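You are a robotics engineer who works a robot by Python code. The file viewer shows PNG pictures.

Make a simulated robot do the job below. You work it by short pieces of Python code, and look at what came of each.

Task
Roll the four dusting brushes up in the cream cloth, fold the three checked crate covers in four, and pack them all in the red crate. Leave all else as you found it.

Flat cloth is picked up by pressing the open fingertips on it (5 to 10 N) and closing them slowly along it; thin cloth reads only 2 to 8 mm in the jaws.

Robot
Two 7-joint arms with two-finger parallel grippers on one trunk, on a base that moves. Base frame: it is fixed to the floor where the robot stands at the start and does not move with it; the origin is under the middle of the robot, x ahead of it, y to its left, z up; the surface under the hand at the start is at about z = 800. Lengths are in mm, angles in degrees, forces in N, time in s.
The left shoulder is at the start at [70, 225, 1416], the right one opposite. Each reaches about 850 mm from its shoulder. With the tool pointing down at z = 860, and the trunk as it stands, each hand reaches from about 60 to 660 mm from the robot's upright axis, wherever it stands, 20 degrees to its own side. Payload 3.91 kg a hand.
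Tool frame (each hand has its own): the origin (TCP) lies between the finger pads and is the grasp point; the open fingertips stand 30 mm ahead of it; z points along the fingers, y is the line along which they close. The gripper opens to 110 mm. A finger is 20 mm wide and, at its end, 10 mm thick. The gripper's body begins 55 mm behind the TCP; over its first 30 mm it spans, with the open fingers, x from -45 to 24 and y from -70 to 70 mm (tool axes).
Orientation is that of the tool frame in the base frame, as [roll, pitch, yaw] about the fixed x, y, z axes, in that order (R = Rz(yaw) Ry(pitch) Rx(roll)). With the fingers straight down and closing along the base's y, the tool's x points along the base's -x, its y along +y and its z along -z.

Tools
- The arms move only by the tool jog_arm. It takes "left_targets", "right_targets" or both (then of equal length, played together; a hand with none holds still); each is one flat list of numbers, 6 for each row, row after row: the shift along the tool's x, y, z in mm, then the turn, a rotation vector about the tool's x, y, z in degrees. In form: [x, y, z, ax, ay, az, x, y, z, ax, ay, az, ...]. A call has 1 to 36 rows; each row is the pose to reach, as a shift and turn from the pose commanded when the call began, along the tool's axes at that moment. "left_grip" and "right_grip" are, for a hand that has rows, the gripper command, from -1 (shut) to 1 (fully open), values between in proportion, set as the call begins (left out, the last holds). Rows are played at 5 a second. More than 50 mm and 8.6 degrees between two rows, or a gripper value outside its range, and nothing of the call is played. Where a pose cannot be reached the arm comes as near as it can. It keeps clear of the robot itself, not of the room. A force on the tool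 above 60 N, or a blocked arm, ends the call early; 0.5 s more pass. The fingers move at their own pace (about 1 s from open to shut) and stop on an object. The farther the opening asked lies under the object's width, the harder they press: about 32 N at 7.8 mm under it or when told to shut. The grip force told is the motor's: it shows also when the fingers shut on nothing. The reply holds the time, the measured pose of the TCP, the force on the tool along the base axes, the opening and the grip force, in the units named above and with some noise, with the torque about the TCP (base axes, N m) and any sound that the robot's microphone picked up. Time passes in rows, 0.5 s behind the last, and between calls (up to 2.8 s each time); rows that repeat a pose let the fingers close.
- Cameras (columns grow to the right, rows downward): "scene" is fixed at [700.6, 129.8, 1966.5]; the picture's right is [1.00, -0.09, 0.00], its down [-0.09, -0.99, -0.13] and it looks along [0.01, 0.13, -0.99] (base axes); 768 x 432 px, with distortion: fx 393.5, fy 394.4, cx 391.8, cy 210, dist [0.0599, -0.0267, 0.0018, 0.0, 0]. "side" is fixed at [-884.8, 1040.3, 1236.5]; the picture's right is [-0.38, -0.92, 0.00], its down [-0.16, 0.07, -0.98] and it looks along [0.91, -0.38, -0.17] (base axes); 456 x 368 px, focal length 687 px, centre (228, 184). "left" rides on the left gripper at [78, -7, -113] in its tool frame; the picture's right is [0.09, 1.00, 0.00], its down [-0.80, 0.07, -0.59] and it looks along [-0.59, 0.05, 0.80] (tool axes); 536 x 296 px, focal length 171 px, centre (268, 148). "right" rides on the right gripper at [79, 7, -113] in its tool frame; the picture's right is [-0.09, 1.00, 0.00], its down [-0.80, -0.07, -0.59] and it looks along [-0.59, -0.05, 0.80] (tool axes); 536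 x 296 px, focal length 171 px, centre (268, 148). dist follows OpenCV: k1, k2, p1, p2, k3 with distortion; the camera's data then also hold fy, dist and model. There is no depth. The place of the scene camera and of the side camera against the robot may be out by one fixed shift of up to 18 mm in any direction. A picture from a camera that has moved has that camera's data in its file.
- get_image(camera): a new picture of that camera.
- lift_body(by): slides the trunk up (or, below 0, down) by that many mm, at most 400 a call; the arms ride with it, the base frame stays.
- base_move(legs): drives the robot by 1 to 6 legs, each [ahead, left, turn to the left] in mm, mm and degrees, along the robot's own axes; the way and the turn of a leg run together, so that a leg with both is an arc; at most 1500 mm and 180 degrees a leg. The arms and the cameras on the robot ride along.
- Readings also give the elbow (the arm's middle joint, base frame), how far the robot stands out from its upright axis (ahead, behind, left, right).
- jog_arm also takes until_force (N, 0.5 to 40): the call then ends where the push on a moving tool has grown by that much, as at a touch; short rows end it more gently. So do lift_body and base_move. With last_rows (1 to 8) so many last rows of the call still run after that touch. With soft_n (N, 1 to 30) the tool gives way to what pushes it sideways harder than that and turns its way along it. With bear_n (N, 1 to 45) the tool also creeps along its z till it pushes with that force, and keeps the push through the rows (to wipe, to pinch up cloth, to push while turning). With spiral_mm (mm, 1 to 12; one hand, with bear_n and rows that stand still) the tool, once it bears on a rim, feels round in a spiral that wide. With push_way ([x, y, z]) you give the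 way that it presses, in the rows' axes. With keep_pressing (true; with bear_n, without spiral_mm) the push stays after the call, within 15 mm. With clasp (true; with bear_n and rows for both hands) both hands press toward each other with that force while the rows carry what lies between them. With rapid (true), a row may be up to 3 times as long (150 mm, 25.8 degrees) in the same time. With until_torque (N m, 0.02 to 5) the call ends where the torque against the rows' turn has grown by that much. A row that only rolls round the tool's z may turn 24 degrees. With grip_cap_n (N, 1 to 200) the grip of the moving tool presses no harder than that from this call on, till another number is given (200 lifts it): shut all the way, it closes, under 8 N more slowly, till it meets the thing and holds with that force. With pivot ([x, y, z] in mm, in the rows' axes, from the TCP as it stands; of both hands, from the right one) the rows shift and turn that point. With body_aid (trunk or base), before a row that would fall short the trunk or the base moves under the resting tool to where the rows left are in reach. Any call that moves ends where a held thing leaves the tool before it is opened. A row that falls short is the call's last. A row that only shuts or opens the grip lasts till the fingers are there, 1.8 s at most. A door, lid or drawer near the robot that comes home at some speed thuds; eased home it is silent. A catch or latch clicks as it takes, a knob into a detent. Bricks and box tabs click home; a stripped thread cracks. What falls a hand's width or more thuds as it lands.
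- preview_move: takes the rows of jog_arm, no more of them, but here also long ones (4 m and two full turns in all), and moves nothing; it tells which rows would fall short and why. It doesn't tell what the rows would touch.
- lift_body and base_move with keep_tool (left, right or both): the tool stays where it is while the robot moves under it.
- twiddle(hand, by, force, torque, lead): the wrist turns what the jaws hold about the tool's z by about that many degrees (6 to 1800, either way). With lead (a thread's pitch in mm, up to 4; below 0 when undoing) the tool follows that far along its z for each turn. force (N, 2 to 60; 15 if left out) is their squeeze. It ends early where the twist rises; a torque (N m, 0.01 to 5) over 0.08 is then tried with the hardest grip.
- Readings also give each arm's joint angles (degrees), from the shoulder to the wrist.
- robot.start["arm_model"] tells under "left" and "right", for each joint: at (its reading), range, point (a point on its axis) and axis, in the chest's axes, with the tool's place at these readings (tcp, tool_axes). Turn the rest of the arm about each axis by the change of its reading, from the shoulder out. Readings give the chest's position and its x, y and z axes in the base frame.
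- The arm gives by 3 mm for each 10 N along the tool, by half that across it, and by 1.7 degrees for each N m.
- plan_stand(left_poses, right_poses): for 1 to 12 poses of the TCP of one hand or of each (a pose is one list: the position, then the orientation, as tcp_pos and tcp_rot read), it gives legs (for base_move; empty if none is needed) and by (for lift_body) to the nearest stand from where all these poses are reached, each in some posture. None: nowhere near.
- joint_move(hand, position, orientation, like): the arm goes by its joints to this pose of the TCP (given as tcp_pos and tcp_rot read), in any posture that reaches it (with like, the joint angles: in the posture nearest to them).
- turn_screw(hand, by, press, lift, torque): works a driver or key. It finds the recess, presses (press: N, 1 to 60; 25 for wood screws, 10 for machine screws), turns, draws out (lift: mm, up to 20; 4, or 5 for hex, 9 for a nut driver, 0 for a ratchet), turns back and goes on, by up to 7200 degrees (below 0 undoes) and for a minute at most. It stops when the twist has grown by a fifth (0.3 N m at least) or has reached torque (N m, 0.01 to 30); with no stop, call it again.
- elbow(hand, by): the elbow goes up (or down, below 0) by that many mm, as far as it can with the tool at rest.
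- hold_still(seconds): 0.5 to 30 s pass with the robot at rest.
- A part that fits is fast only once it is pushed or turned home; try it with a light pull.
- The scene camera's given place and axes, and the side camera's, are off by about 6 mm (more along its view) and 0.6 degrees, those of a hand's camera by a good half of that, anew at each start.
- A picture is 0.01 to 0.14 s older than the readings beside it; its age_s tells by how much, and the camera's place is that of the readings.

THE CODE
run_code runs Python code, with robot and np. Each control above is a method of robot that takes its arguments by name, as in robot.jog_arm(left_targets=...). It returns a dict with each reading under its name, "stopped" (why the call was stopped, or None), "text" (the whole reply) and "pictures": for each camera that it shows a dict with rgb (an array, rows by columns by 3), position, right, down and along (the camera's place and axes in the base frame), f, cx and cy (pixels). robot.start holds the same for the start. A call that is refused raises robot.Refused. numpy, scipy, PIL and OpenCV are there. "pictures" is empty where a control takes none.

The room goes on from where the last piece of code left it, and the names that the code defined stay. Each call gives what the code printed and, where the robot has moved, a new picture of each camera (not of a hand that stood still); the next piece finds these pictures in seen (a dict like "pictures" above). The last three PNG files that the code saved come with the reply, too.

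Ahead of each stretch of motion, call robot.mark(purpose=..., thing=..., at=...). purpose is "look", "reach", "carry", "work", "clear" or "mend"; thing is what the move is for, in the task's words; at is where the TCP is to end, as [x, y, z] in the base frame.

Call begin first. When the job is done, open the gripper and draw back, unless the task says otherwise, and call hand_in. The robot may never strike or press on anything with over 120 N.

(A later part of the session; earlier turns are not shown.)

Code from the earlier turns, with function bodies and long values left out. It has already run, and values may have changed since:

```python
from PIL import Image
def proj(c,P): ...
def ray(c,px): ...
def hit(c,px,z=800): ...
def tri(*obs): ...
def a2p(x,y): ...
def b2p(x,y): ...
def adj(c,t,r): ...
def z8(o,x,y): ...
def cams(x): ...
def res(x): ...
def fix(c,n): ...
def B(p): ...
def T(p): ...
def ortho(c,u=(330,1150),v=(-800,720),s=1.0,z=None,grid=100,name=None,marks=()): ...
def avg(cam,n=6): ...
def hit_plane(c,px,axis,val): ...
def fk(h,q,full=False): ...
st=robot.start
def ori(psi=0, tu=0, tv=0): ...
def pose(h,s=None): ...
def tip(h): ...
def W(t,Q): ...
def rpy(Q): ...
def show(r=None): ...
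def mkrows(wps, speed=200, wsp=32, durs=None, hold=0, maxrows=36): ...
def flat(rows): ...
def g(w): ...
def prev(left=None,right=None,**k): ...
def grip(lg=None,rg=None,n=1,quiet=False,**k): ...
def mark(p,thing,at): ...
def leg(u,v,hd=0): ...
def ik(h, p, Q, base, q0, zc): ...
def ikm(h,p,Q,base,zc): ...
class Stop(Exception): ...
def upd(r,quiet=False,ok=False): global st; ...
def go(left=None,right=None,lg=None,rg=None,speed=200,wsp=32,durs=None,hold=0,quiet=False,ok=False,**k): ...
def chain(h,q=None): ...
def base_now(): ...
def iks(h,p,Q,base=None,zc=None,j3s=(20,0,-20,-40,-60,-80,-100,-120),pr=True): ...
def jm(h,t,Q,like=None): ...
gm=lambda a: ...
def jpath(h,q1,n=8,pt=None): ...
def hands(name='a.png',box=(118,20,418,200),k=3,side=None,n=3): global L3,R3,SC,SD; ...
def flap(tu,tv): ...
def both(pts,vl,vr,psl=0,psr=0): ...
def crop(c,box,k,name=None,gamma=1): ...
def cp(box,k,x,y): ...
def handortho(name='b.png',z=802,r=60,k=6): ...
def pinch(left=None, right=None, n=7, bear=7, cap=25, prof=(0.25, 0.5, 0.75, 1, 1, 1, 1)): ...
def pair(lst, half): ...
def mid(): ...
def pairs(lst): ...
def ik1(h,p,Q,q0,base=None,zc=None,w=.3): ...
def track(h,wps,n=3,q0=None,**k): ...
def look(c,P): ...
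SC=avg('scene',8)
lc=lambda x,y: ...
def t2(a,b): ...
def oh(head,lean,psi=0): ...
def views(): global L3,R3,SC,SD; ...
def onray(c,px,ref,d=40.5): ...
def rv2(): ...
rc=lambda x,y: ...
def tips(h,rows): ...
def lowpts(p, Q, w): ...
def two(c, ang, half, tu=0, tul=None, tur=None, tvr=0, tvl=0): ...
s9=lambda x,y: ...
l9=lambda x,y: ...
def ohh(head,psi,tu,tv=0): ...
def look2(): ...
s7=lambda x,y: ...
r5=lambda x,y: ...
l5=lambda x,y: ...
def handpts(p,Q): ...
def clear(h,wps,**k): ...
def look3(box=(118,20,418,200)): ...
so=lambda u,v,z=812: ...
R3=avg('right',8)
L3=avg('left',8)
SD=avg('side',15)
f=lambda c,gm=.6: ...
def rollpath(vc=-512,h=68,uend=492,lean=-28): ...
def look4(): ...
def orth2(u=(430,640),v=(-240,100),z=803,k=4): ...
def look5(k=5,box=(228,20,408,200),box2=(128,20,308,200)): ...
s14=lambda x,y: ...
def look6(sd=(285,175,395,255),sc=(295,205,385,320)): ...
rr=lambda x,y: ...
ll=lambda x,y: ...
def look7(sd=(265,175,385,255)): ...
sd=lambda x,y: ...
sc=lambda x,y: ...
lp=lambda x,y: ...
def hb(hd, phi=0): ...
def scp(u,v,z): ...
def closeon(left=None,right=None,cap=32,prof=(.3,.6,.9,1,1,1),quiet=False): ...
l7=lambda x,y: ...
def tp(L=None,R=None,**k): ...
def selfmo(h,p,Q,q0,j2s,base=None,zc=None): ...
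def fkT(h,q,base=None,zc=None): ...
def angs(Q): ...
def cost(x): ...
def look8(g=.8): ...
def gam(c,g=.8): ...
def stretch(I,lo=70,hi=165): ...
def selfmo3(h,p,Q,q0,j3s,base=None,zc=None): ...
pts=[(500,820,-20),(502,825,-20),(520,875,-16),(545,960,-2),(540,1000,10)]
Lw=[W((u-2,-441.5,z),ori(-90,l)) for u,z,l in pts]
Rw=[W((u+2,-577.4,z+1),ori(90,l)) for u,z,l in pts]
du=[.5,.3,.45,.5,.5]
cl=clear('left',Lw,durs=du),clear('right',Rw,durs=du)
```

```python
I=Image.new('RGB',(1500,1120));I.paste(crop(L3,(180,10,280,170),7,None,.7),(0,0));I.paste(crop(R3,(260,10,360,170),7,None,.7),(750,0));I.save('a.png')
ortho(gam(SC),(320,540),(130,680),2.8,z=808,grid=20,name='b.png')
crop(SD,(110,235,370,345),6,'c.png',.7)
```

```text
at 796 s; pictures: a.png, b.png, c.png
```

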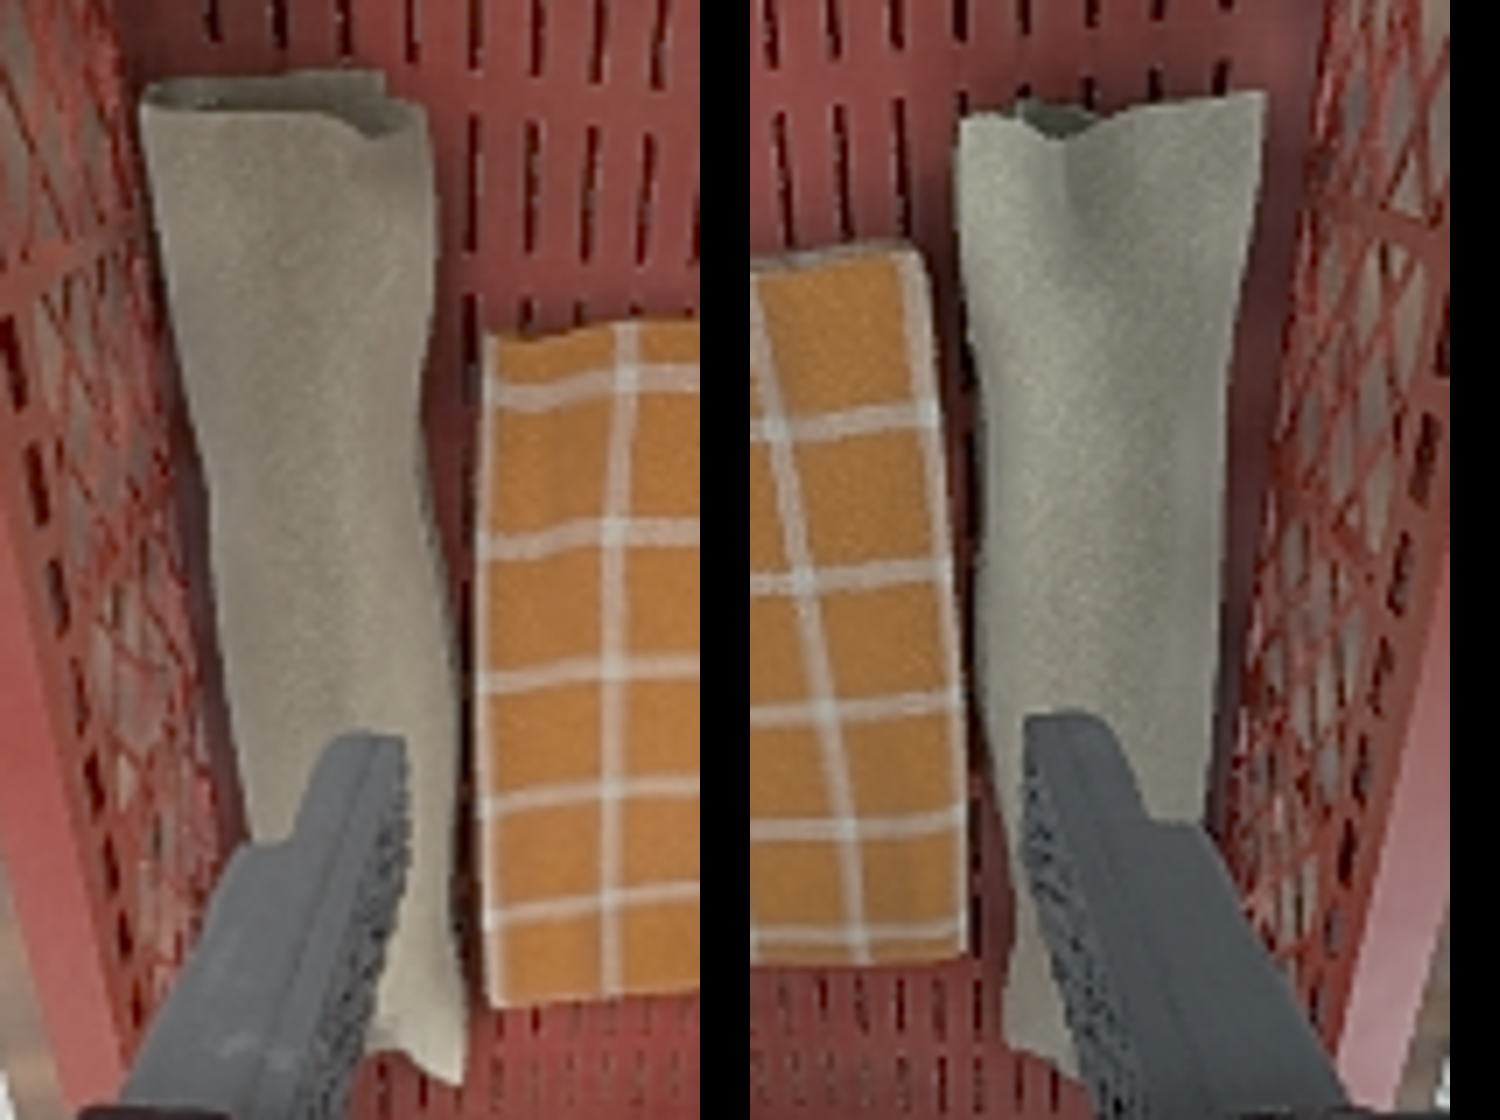

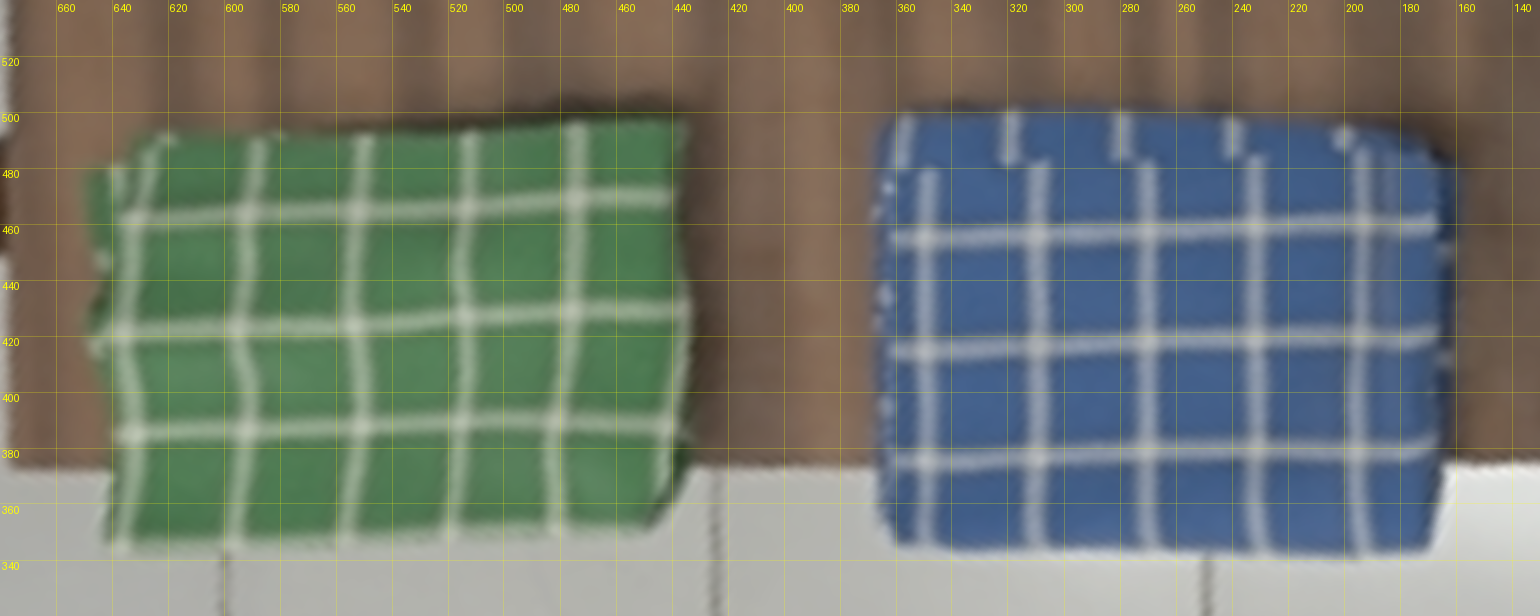

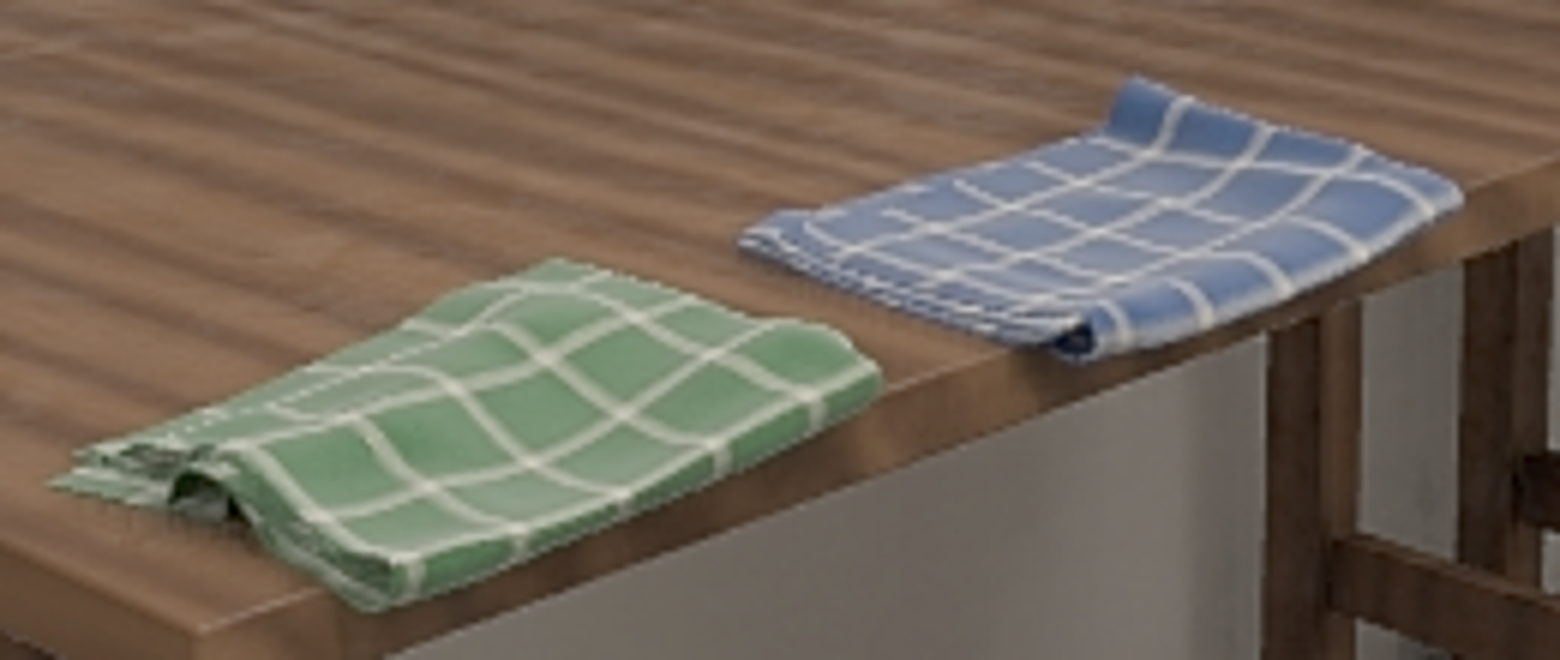

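```python
b=base_now()
def rel(pts,dv,psi,bu):   # pts given for a base at u=bu; returns waypoints at the present base
    return [W((u-bu+b[0],b[1]+dv,z),ori(psi,l)) for u,z,l in pts]
for bu in (15,-15,-50):
  for name,pts in (('A',[(bu+365,1000,25),(bu+335,985,42),(325,880,54),(335,800,55),(366,802,55),(366,810,55),(420,900,55),(bu+500,1085,56)]),):
    Lw=rel(pts,82,-90,bu);Rw=rel(pts,-82,90,bu)
    print(bu,name,tp(Lw[:6],Rw[:6]));print('   ',tp(Lw,Rw))
q=track('left',rel([(380,1000,25),(350,985,42),(325,880,54),(335,800,55),(366,802,55),(420,900,55),(515,1085,56)],82,-90,15),n=2)
```

```text
15 A (14, 'left hand would fall short: row 5, 6, 7, 8, 9, 10, 11, 12, 13, 14 (row 5: the arm would meet the other arm; short by 7.0 mm and 3.0 degrees; another posture of the arm re')
    (22, 'left hand would fall short: row 5, 6, 7, 8, 9, 10, 11, 12, 13, 14, 17 (row 5: the arm would meet the other arm; short by 8.0 mm and 3.0 degrees; another posture of the ar')
-15 A (13, 'left hand would fall short: row 5, 6, 7, 8, 9, 10, 11, 12, 13 (row 5: the arm would meet the other arm; short by 14.0 mm and 5.0 degrees; another posture of the arm reach')
    (21, 'left hand would fall short: row 5, 6, 7, 8, 9, 10, 11, 12, 13, 14 (row 5: the arm would meet the other arm; short by 13.0 mm and 5.0 degrees; another posture of the arm r')
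-50 A (14, 'left hand would fall short: row 5, 6, 7, 8, 9, 11, 12, 13, 14 (row 5: the arm would meet the other arm; short by 9.0 mm and 3.0 degrees; another posture of the arm reache')
    (21, 'left hand would fall short: row 5, 6, 7, 8, 9, 10, 11, 12, 13, 14 (row 5: the arm would meet the other arm; short by 13.0 mm and 5.0 degrees; another posture of the arm r')
l [  90   26 -113  122  -71  -30   95] 0.0 [ 495. -170. 1383.]
l [  89   24 -117  127  -74  -41  103] 0.0 [ 498. -179. 1378.]
l [  86   14 -122  129  -83  -54  121] 0.0 [ 510. -225. 1361.]
l [  97  -21 -143  128  -83  -49  162] 0.0 [ 494. -403. 1408.]
l [  81  -12 -146  116  -83  -63  150] 31.9 [ 503. -356. 1332.]
l [  51   15 -128  104  -71 -103  108] 0.0 [ 437. -222. 1195.]
l [  53    5 -138   95  -67  -96  116] 0.0 [ 447. -270. 1197.]
l [  50   -3 -146   84  -67  -90  123] 6.3 [ 437. -312. 1188.]
l [  53   -3 -146   85  -61  -88  117] 10.3 [ 447. -309. 1198.]
l [  55   -2 -146   86  -54  -86  110] 13.8 [ 455. -305. 1208.]
l [  65    1 -146   96  -56  -84  111] 0.0 [ 483. -292. 1250.]
l [  72    6 -139  104  -61  -83  110] 0.0 [ 497. -264. 1284.]
l [  82   16 -127  115  -71  -78  107] 0.0 [ 505. -217. 1340.]
l [  95   23 -119  121  -74  -65  102] 0.0 [ 500. -186. 1407.]
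at 796 s; pictures: scene, side
```

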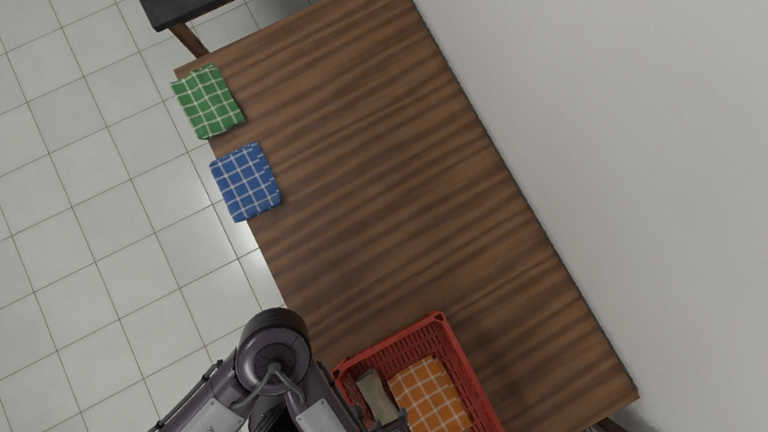

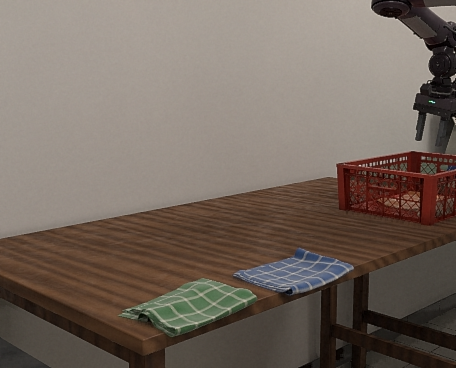

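```python
for ru in (430,500,550):
    print('rel',ru);p,Q=W((b[0]+ru,b[1]+82,808),ori(-90,55))
    selfmo3('left',p,Q,[70,15,-135,90,-40,-60,90],[-140,-120,-100,-80,-60,-40,-20])
for bu in (-90,-140,-190):
    pts=[(bu+420,1000,28),(bu+450,985,45),(325,880,54),(335,800,55),(366,802,55),(366,810,55),(400,900,55),(bu+550,1085,56)]
    Lw=rel(pts,82,-90,bu);Rw=rel(pts,-82,90,bu)
    print(bu,tp(Lw,Rw))
    track('left',Lw,n=1)
```

```text
rel 430
   [  50   17 -140   81   48  -67    4] 0.0 [ 428. -206. 1192.]
   [  35   24 -120   79   57  -54  -20] 0.0 [ 370. -180. 1155.]
   [  21   26 -100   79   57  -43  -35] 0.0 [ 314. -172. 1130.]
   [  7  24 -80  80  53 -32 -48] 0.0 [ 257. -180. 1113.]
   [ -6  19 -60  82  46 -22 -62] 0.0 [ 200. -205. 1102.]
   [-17   8 -40  83  36 -13 -77] 0.0 [ 145. -254. 1101.]
   [-26  -7 -20  85  21  -5 -95] 0.0 [ 107. -328. 1115.]
rel 500
   [  59   14 -140   77   20  -63   31] 0.0 [ 460. -221. 1226.]
   [  43   22 -120   74   38  -54   -3] 0.0 [ 405. -187. 1178.]
   [  30   24 -100   73   43  -45  -23] 0.0 [ 353. -180. 1145.]
   [ 16  22 -80  73  43 -35 -40] 0.0 [ 302. -189. 1119.]
   [  4  17 -60  74  40 -26 -56] 0.0 [ 250. -215. 1101.]
   [ -6   7 -40  75  32 -17 -73] 0.0 [ 202. -261. 1092.]
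   [-13  -7 -20  77  21  -9 -92] 0.0 [ 167. -326. 1097.]
rel 550
   [  62   11 -140   70    7  -57   43] 0.0 [ 472. -240. 1238.]
   [  48   19 -120   68   25  -51    9] 0.0 [ 426. -201. 1192.]
   [  35   21 -100   67   33  -44  -14] 0.0 [ 379. -193. 1155.]
   [ 23  20 -80  66  35 -35 -33] 0.0 [ 332. -202. 1126.]
   [ 12  14 -60  67  34 -26 -51] 0.0 [ 286. -227. 1104.]
   [  2   5 -40  67  29 -18 -69] 0.0 [ 245. -269. 1092.]
   [ -4  -7 -20  69  21 -11 -89] 0.0 [ 215. -326. 1093.]
-90 (21, 'left hand would fall short: row 10, 11, 12, 13, 14 (row 10: joint 3 at its end (1 is at the shoulder); short by 24.0 mm and 0.0 degrees; another posture of the arm reache')
l [  90   26 -117  120  -67  -41   91] 0.0 [ 493. -167. 1382.]
l [  87   21 -126  117  -59  -63   92] 0.0 [ 502. -192. 1366.]
l [  74    4 -145  101  -45  -79  100] 0.0 [ 501. -273. 1293.]
l [  53   14 -146   81   40  -70   17] 0.1 [ 443. -224. 1202.]
l [  53   16 -141   79   35  -66   18] 0.0 [ 443. -214. 1205.]
l [  55   16 -141   81   35  -67   17] 0.0 [ 446. -211. 1211.]
l [  65   26 -134   98   29  -69   12] 0.0 [ 462. -166. 1263.]
l [ 52  44 -83 118  -4 -73  -1] 0.0 [ 398.  -89. 1253.]
-140 (21, 'every row is in reach')
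l [  90   26 -117  120  -67  -41   91] 0.0 [ 493. -167. 1382.]
l [  87   21 -126  117  -59  -63   92] 0.0 [ 502. -192. 1366.]
l [  77   10 -146   98  -17  -73   72] 0.1 [ 504. -244. 1309.]
l [  60   11 -146   78   16  -67   40] 0.0 [ 466. -238. 1230.]
l [  60   12 -143   75   13  -63   40] 0.0 [ 467. -235. 1232.]
l [  62   12 -143   77   13  -63   39] 0.0 [ 470. -232. 1237.]
l [  72   22 -134   92    5  -64   36] 0.0 [ 483. -185. 1292.]
l [ 67  42 -92 117 -32 -71  33] 0.0 [ 434.  -98. 1300.]
-190 (21, 'every row is in reach')
l [  90   26 -117  120  -67  -41   91] 0.0 [ 493. -167. 1382.]
l [  87   21 -126  117  -59  -63   92] 0.0 [ 502. -192. 1366.]
l [  79    9 -146   92  -16  -65   70] 0.0 [ 507. -249. 1319.]
l [  63    8 -146   72    4  -60   52] 0.0 [ 477. -255. 1243.]
l [  63    7 -144   67    2  -56   52] 0.0 [ 477. -258. 1243.]
l [  65    8 -144   69    2  -56   52] 0.0 [ 481. -254. 1249.]
l [  77   16 -136   84   -7  -57   50] 0.0 [ 498. -215. 1311.]
l [  82   36 -106  116  -48  -67   58] 0.0 [ 467. -123. 1353.]
at 796 s; pictures: scene, side
```

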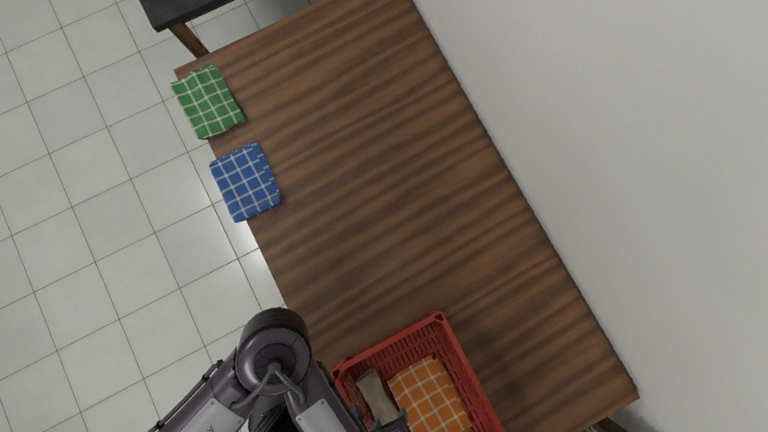

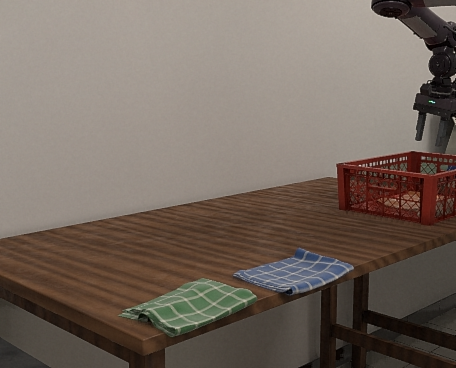

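```python
mark('reach','blue crate cover',(341,347,826))
upd(robot.base_move(legs=[leg(-160,265,0)]),quiet=True)
pts=[(268,985,28),(300,915,46),(318,835,54),(322,799,55)]
Lw,Rw=both(pts,347,183,-90,90)
print(tp(Lw,Rw,speed=260,wsp=36))
go(Lw,Rw,lg=48,rg=48,speed=260,wsp=36)
def look9(box=(230,215,380,310),g=.75):
    views()
    I=Image.new('RGB',(1600,800));I.paste(crop(L3,(188,40,348,200),5,None,g),(0,0));I.paste(crop(R3,(188,40,348,200),5,None,g),(800,0));I.save('h.png')
    crop(SD,box,8,'c.png',g)
look9()
```

```text
(11, 'every row is in reach')
left tip [323.9 346.5 798.8] z [ 82   0 -58] x [  0 100   0] w 48.4 gf 0.0 F [ 1.7 -2.2 -2.4] q [  62    8 -146   78    9  -68   47] elb [ 165.  532. 1234.]
right tip [322.2 182.7 798.6] z [ 82   0 -58] x [   0 -100    0] w 48.4 gf 0.0 F [1.9 2.7 0.8] q [  61   12 -147   80   17  -67   40] elb [ 166.   -3. 1232.]
t 803.9 base [-155.6  270.3] 0.5 chest z 1390.1 stopped None
["left joints allow a turn about the tool's z of: [220.0, -260.0]", "right joints allow a turn about the tool's z of: [260.0, -210.0]", 'stops so far: 4']
at 804 s; pictures: scene, right, left, side, h.png, c.png
```

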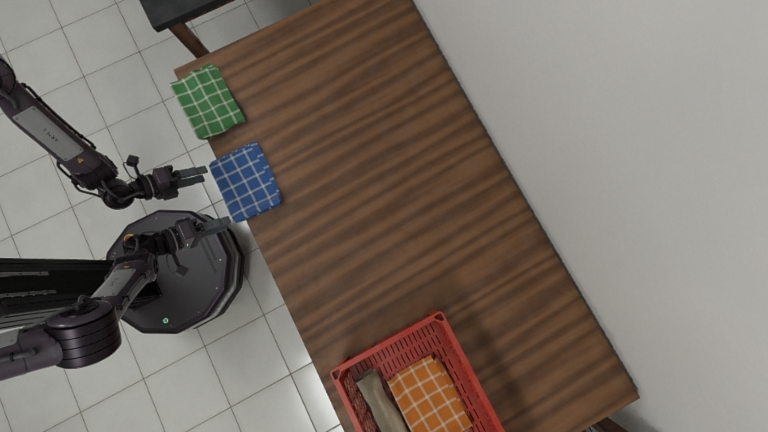

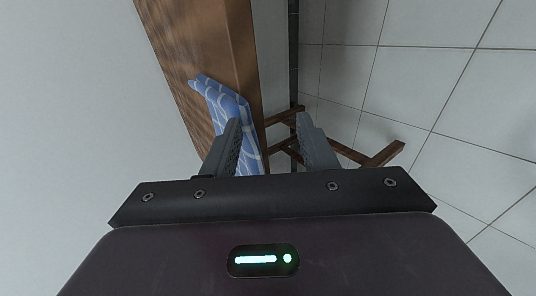

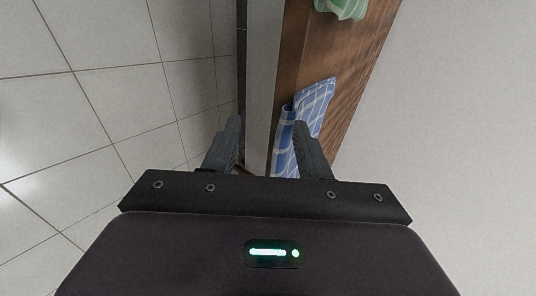

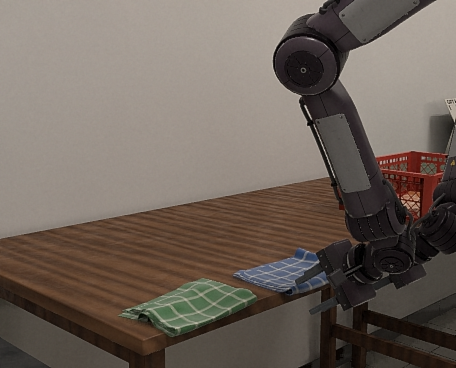

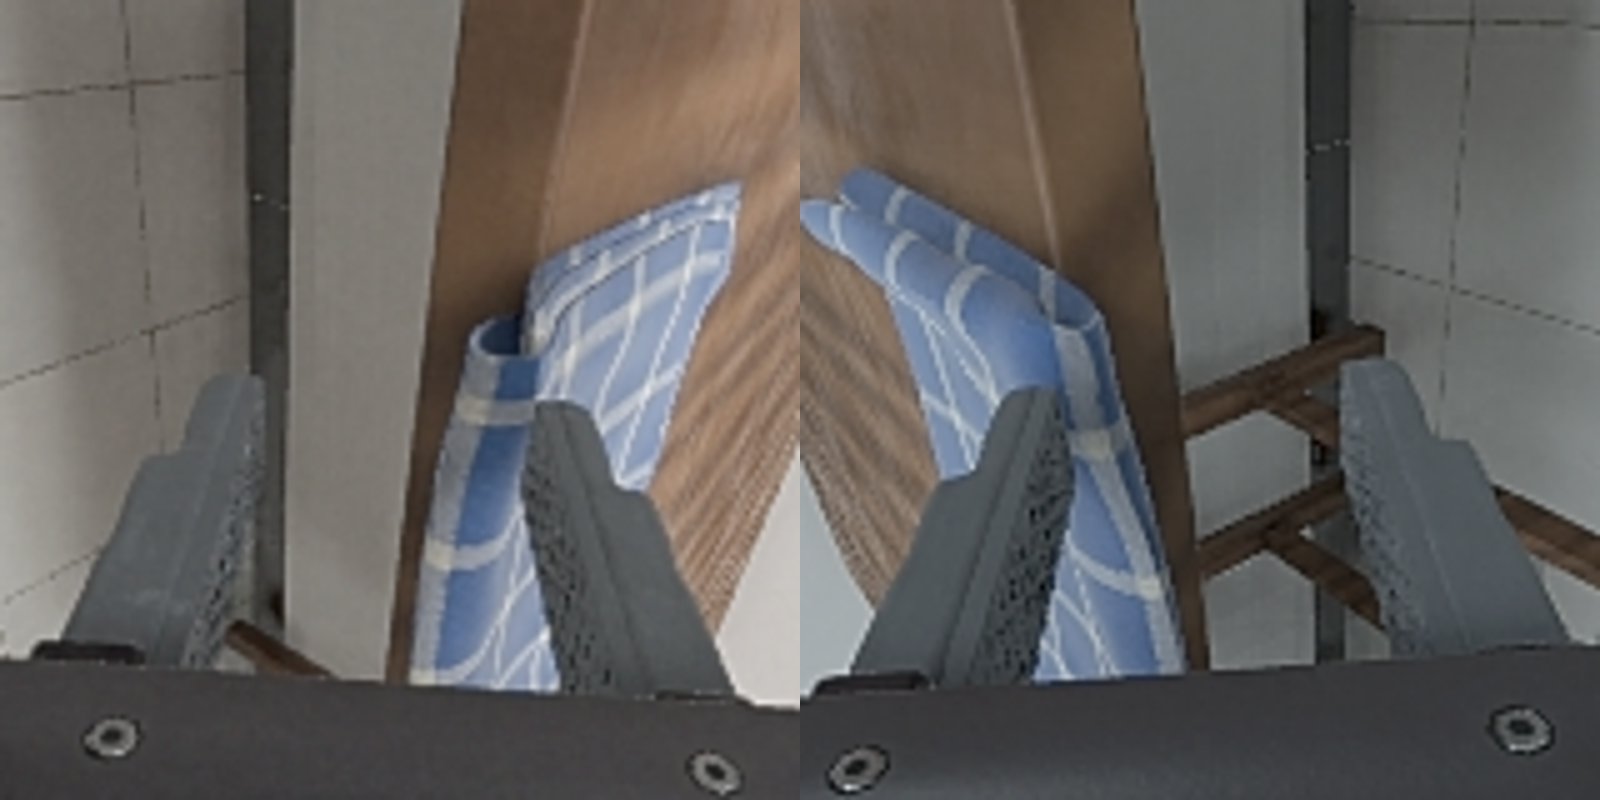

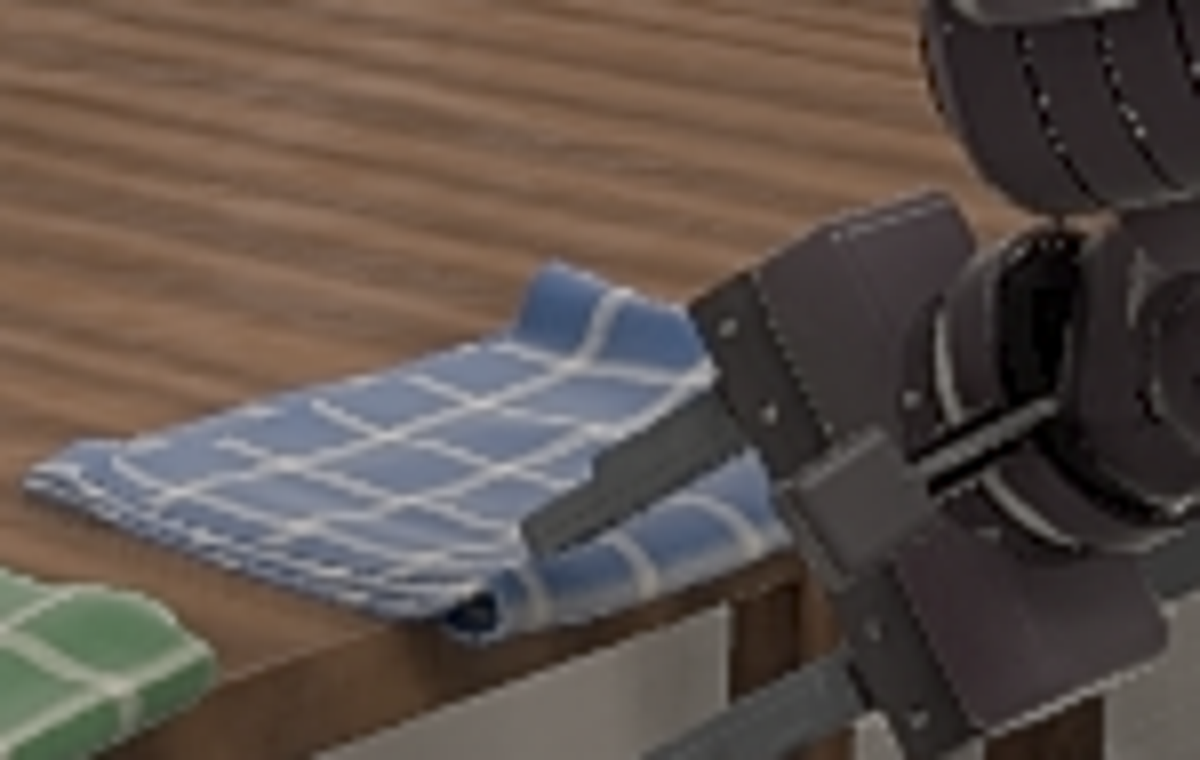

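```python
for p in ((470,335),(485,355),(520,353),(527,320),(545,265)):
    print('L',p,hit_plane(L3,(188+p[0]/5,40+p[1]/5),1,361).round())
for p in ((1100,315),(1088,325),(1057,325),(1060,270),(1040,300)):
    print('R',p,hit_plane(R3,(188+(p[0]-800)/5,40+p[1]/5),1,168).round())
for p in ((445,625),(478,640),(505,615),(485,580)):
    print('S',p,hit_plane(SD,(230+p[0]/8,215+p[1]/8),1,361).round())
```

```text
L (470, 335) [340. 361. 803.]
L (485, 355) [335. 361. 809.]
L (520, 353) [340. 361. 814.]
L (527, 320) [356. 361. 807.]
L (545, 265) [390. 361. 793.]
R (1100, 315) [352. 168. 801.]
R (1088, 325) [349. 168. 805.]
R (1057, 325) [354. 168. 810.]
R (1060, 270) [383. 168. 794.]
R (1040, 300) [369. 168. 806.]
S (445, 625) [360. 361. 800.]
S (478, 640) [350. 361. 799.]
S (505, 615) [342. 361. 807.]
S (485, 580) [348. 361. 814.]
at 804 s; pictures: none, as the robot has not moved
```

```python
mark('reach','blue crate cover',(341,347,826))
Lw,Rw=both([(350,800,55),(366,802,55)],347,184,-90,90)
go(Lw,Rw,durs=[.35,.45],quiet=True)
closeon(left=(1,0,7),right=(1,0,7),cap=200,prof=(.2,.5,.8,1,1,1))
look9()
```

```text
left tip [366.7 346.3 810. ] z [ 82   0 -57] x [  1 100   0] w 4.0 gf 31.8 F [ 2.  -3.2 -0.6] q [  58   14 -137   74   18  -61   29] elb [ 153.  559. 1222.]
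right tip [368.  184.4 810.1] z [ 82   0 -57] x [   0 -100    0] w 3.3 gf 31.9 F [3.2 2.1 0.6] q [  55   19 -132   75   25  -59   20] elb [ 146.  -34. 1214.]
t 807.0 base [-155.6  270.3] 0.5 chest z 1390.6 stopped None
["left joints allow a turn about the tool's z of: [230.0, -260.0]", "right joints allow a turn about the tool's z of: [260.0, -220.0]", 'stops so far: 4']
at 807 s; pictures: scene, right, left, side, h.png, c.png
```

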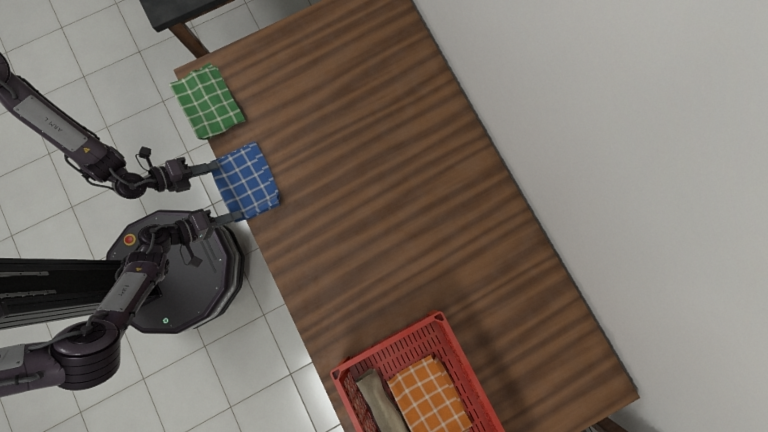

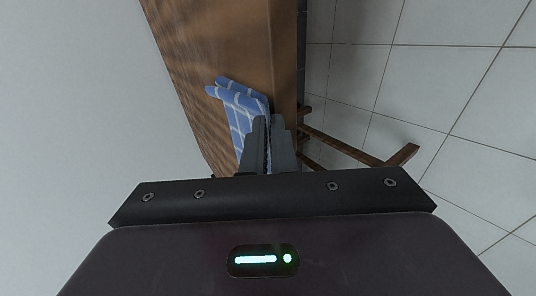

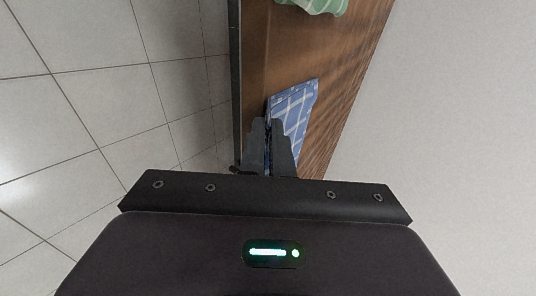

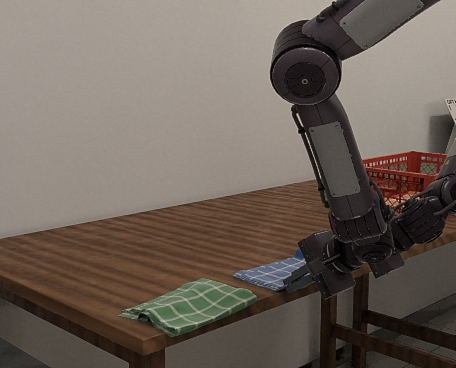

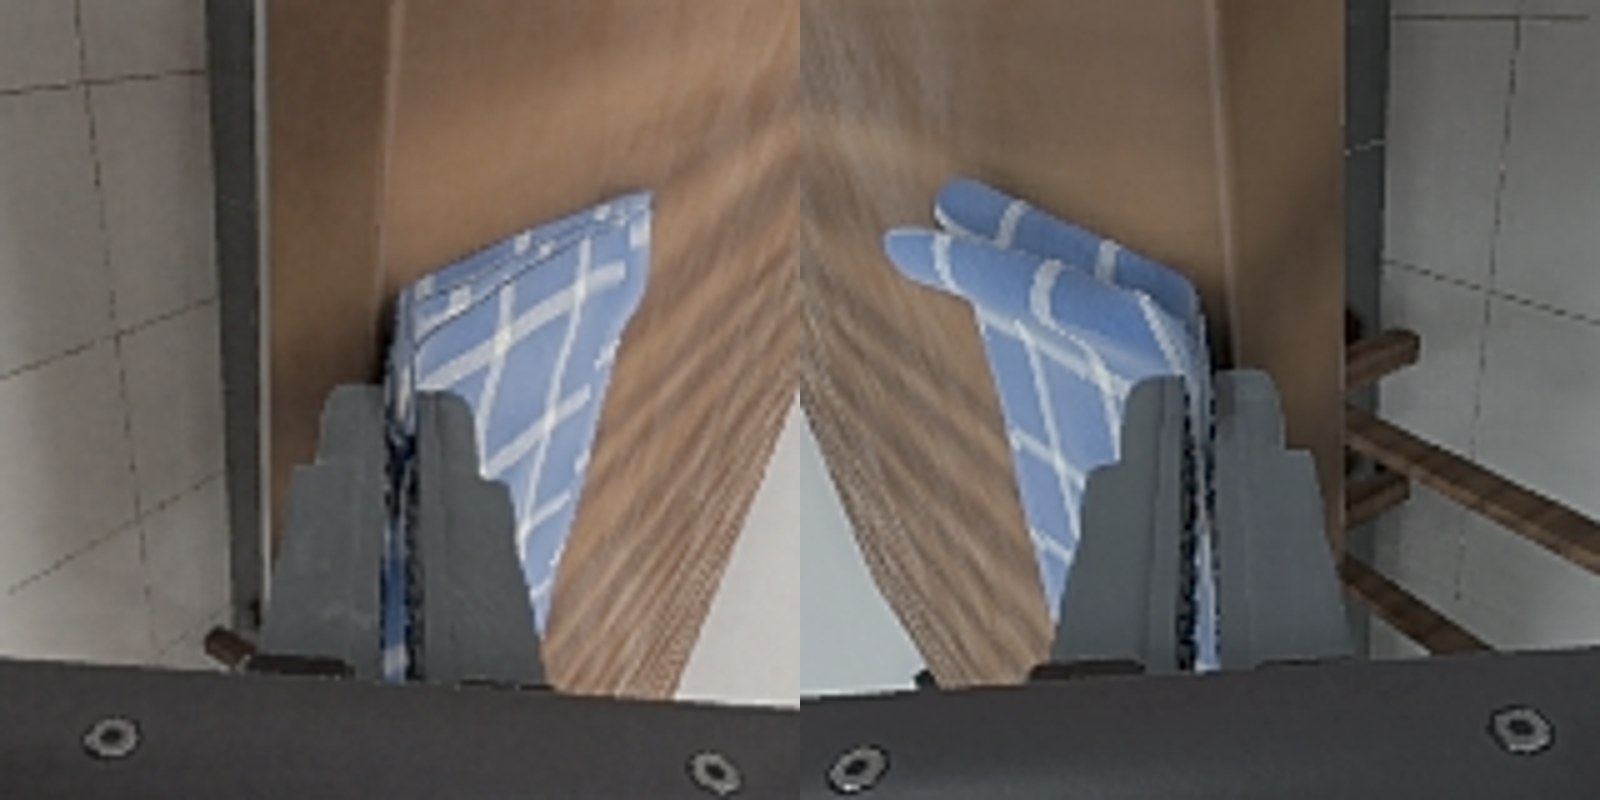

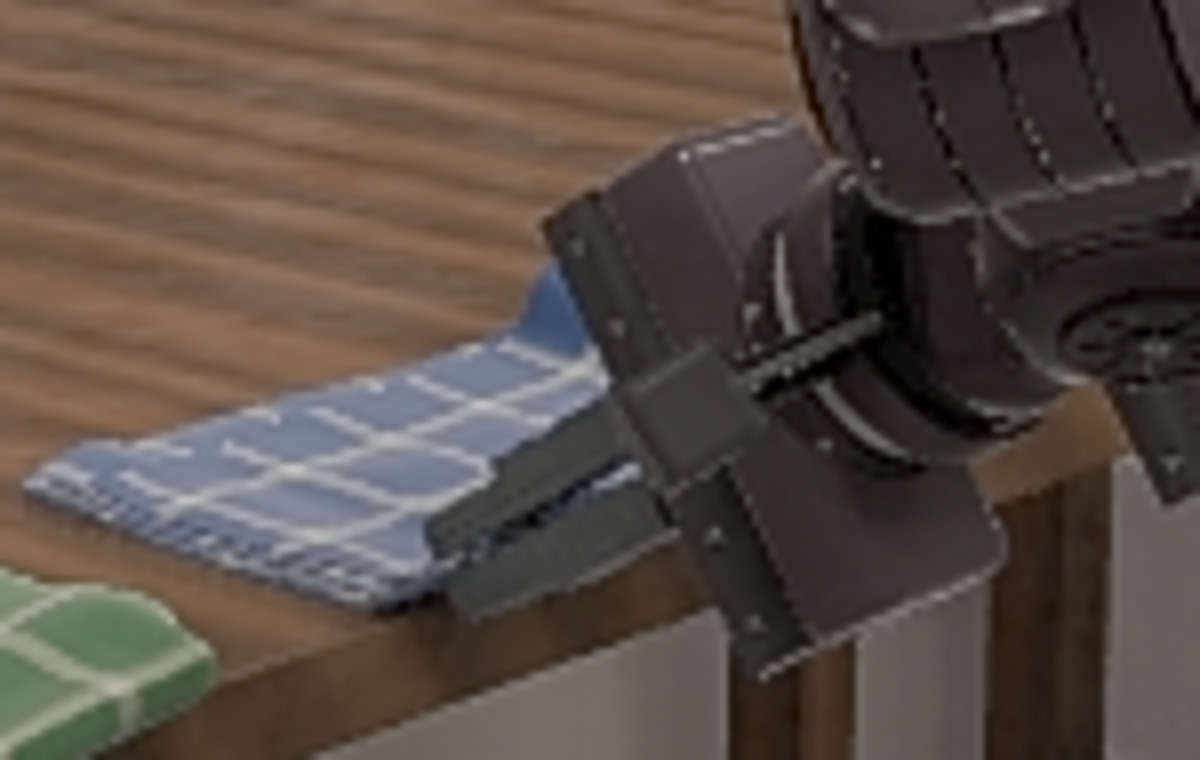

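```python
mark('carry','blue crate cover',(670,-430,1110))
Lw,Rw=both([(382,850,55),(404,935,56),(398,1090,56)],346.3,184.2,-90,90)
go(Lw,Rw,durs=[.5,.65,1.0])
look9((215,110,385,290))
```

```text
left tip [ 399.5  347.2 1088. ] z [ 82   0 -57] x [  0 100   0] w 3.7 gf 32.5 F [ 3.5 -1.6 -2.3] q [ 59  41 -84 117 -26 -73  21] elb [ 114.  683. 1270.]
right tip [ 397.5  183.7 1090.3] z [ 83   0 -55] x [   0 -100    0] w 3.3 gf 32.2 F [ 1.7  2.7 -2.5] q [ 57  46 -84 120 -15 -73  11] elb [ 104. -154. 1271.]
t 809.8 base [-155.6  270.3] 0.5 chest z 1390.6 stopped None
["left joints allow a turn about the tool's z of: [280.0, -290.0]", "right joints allow a turn about the tool's z of: [280.0, -280.0]", 'stops so far: 4']
at 812 s; pictures: scene, right, left, side, h.png, c.png
```

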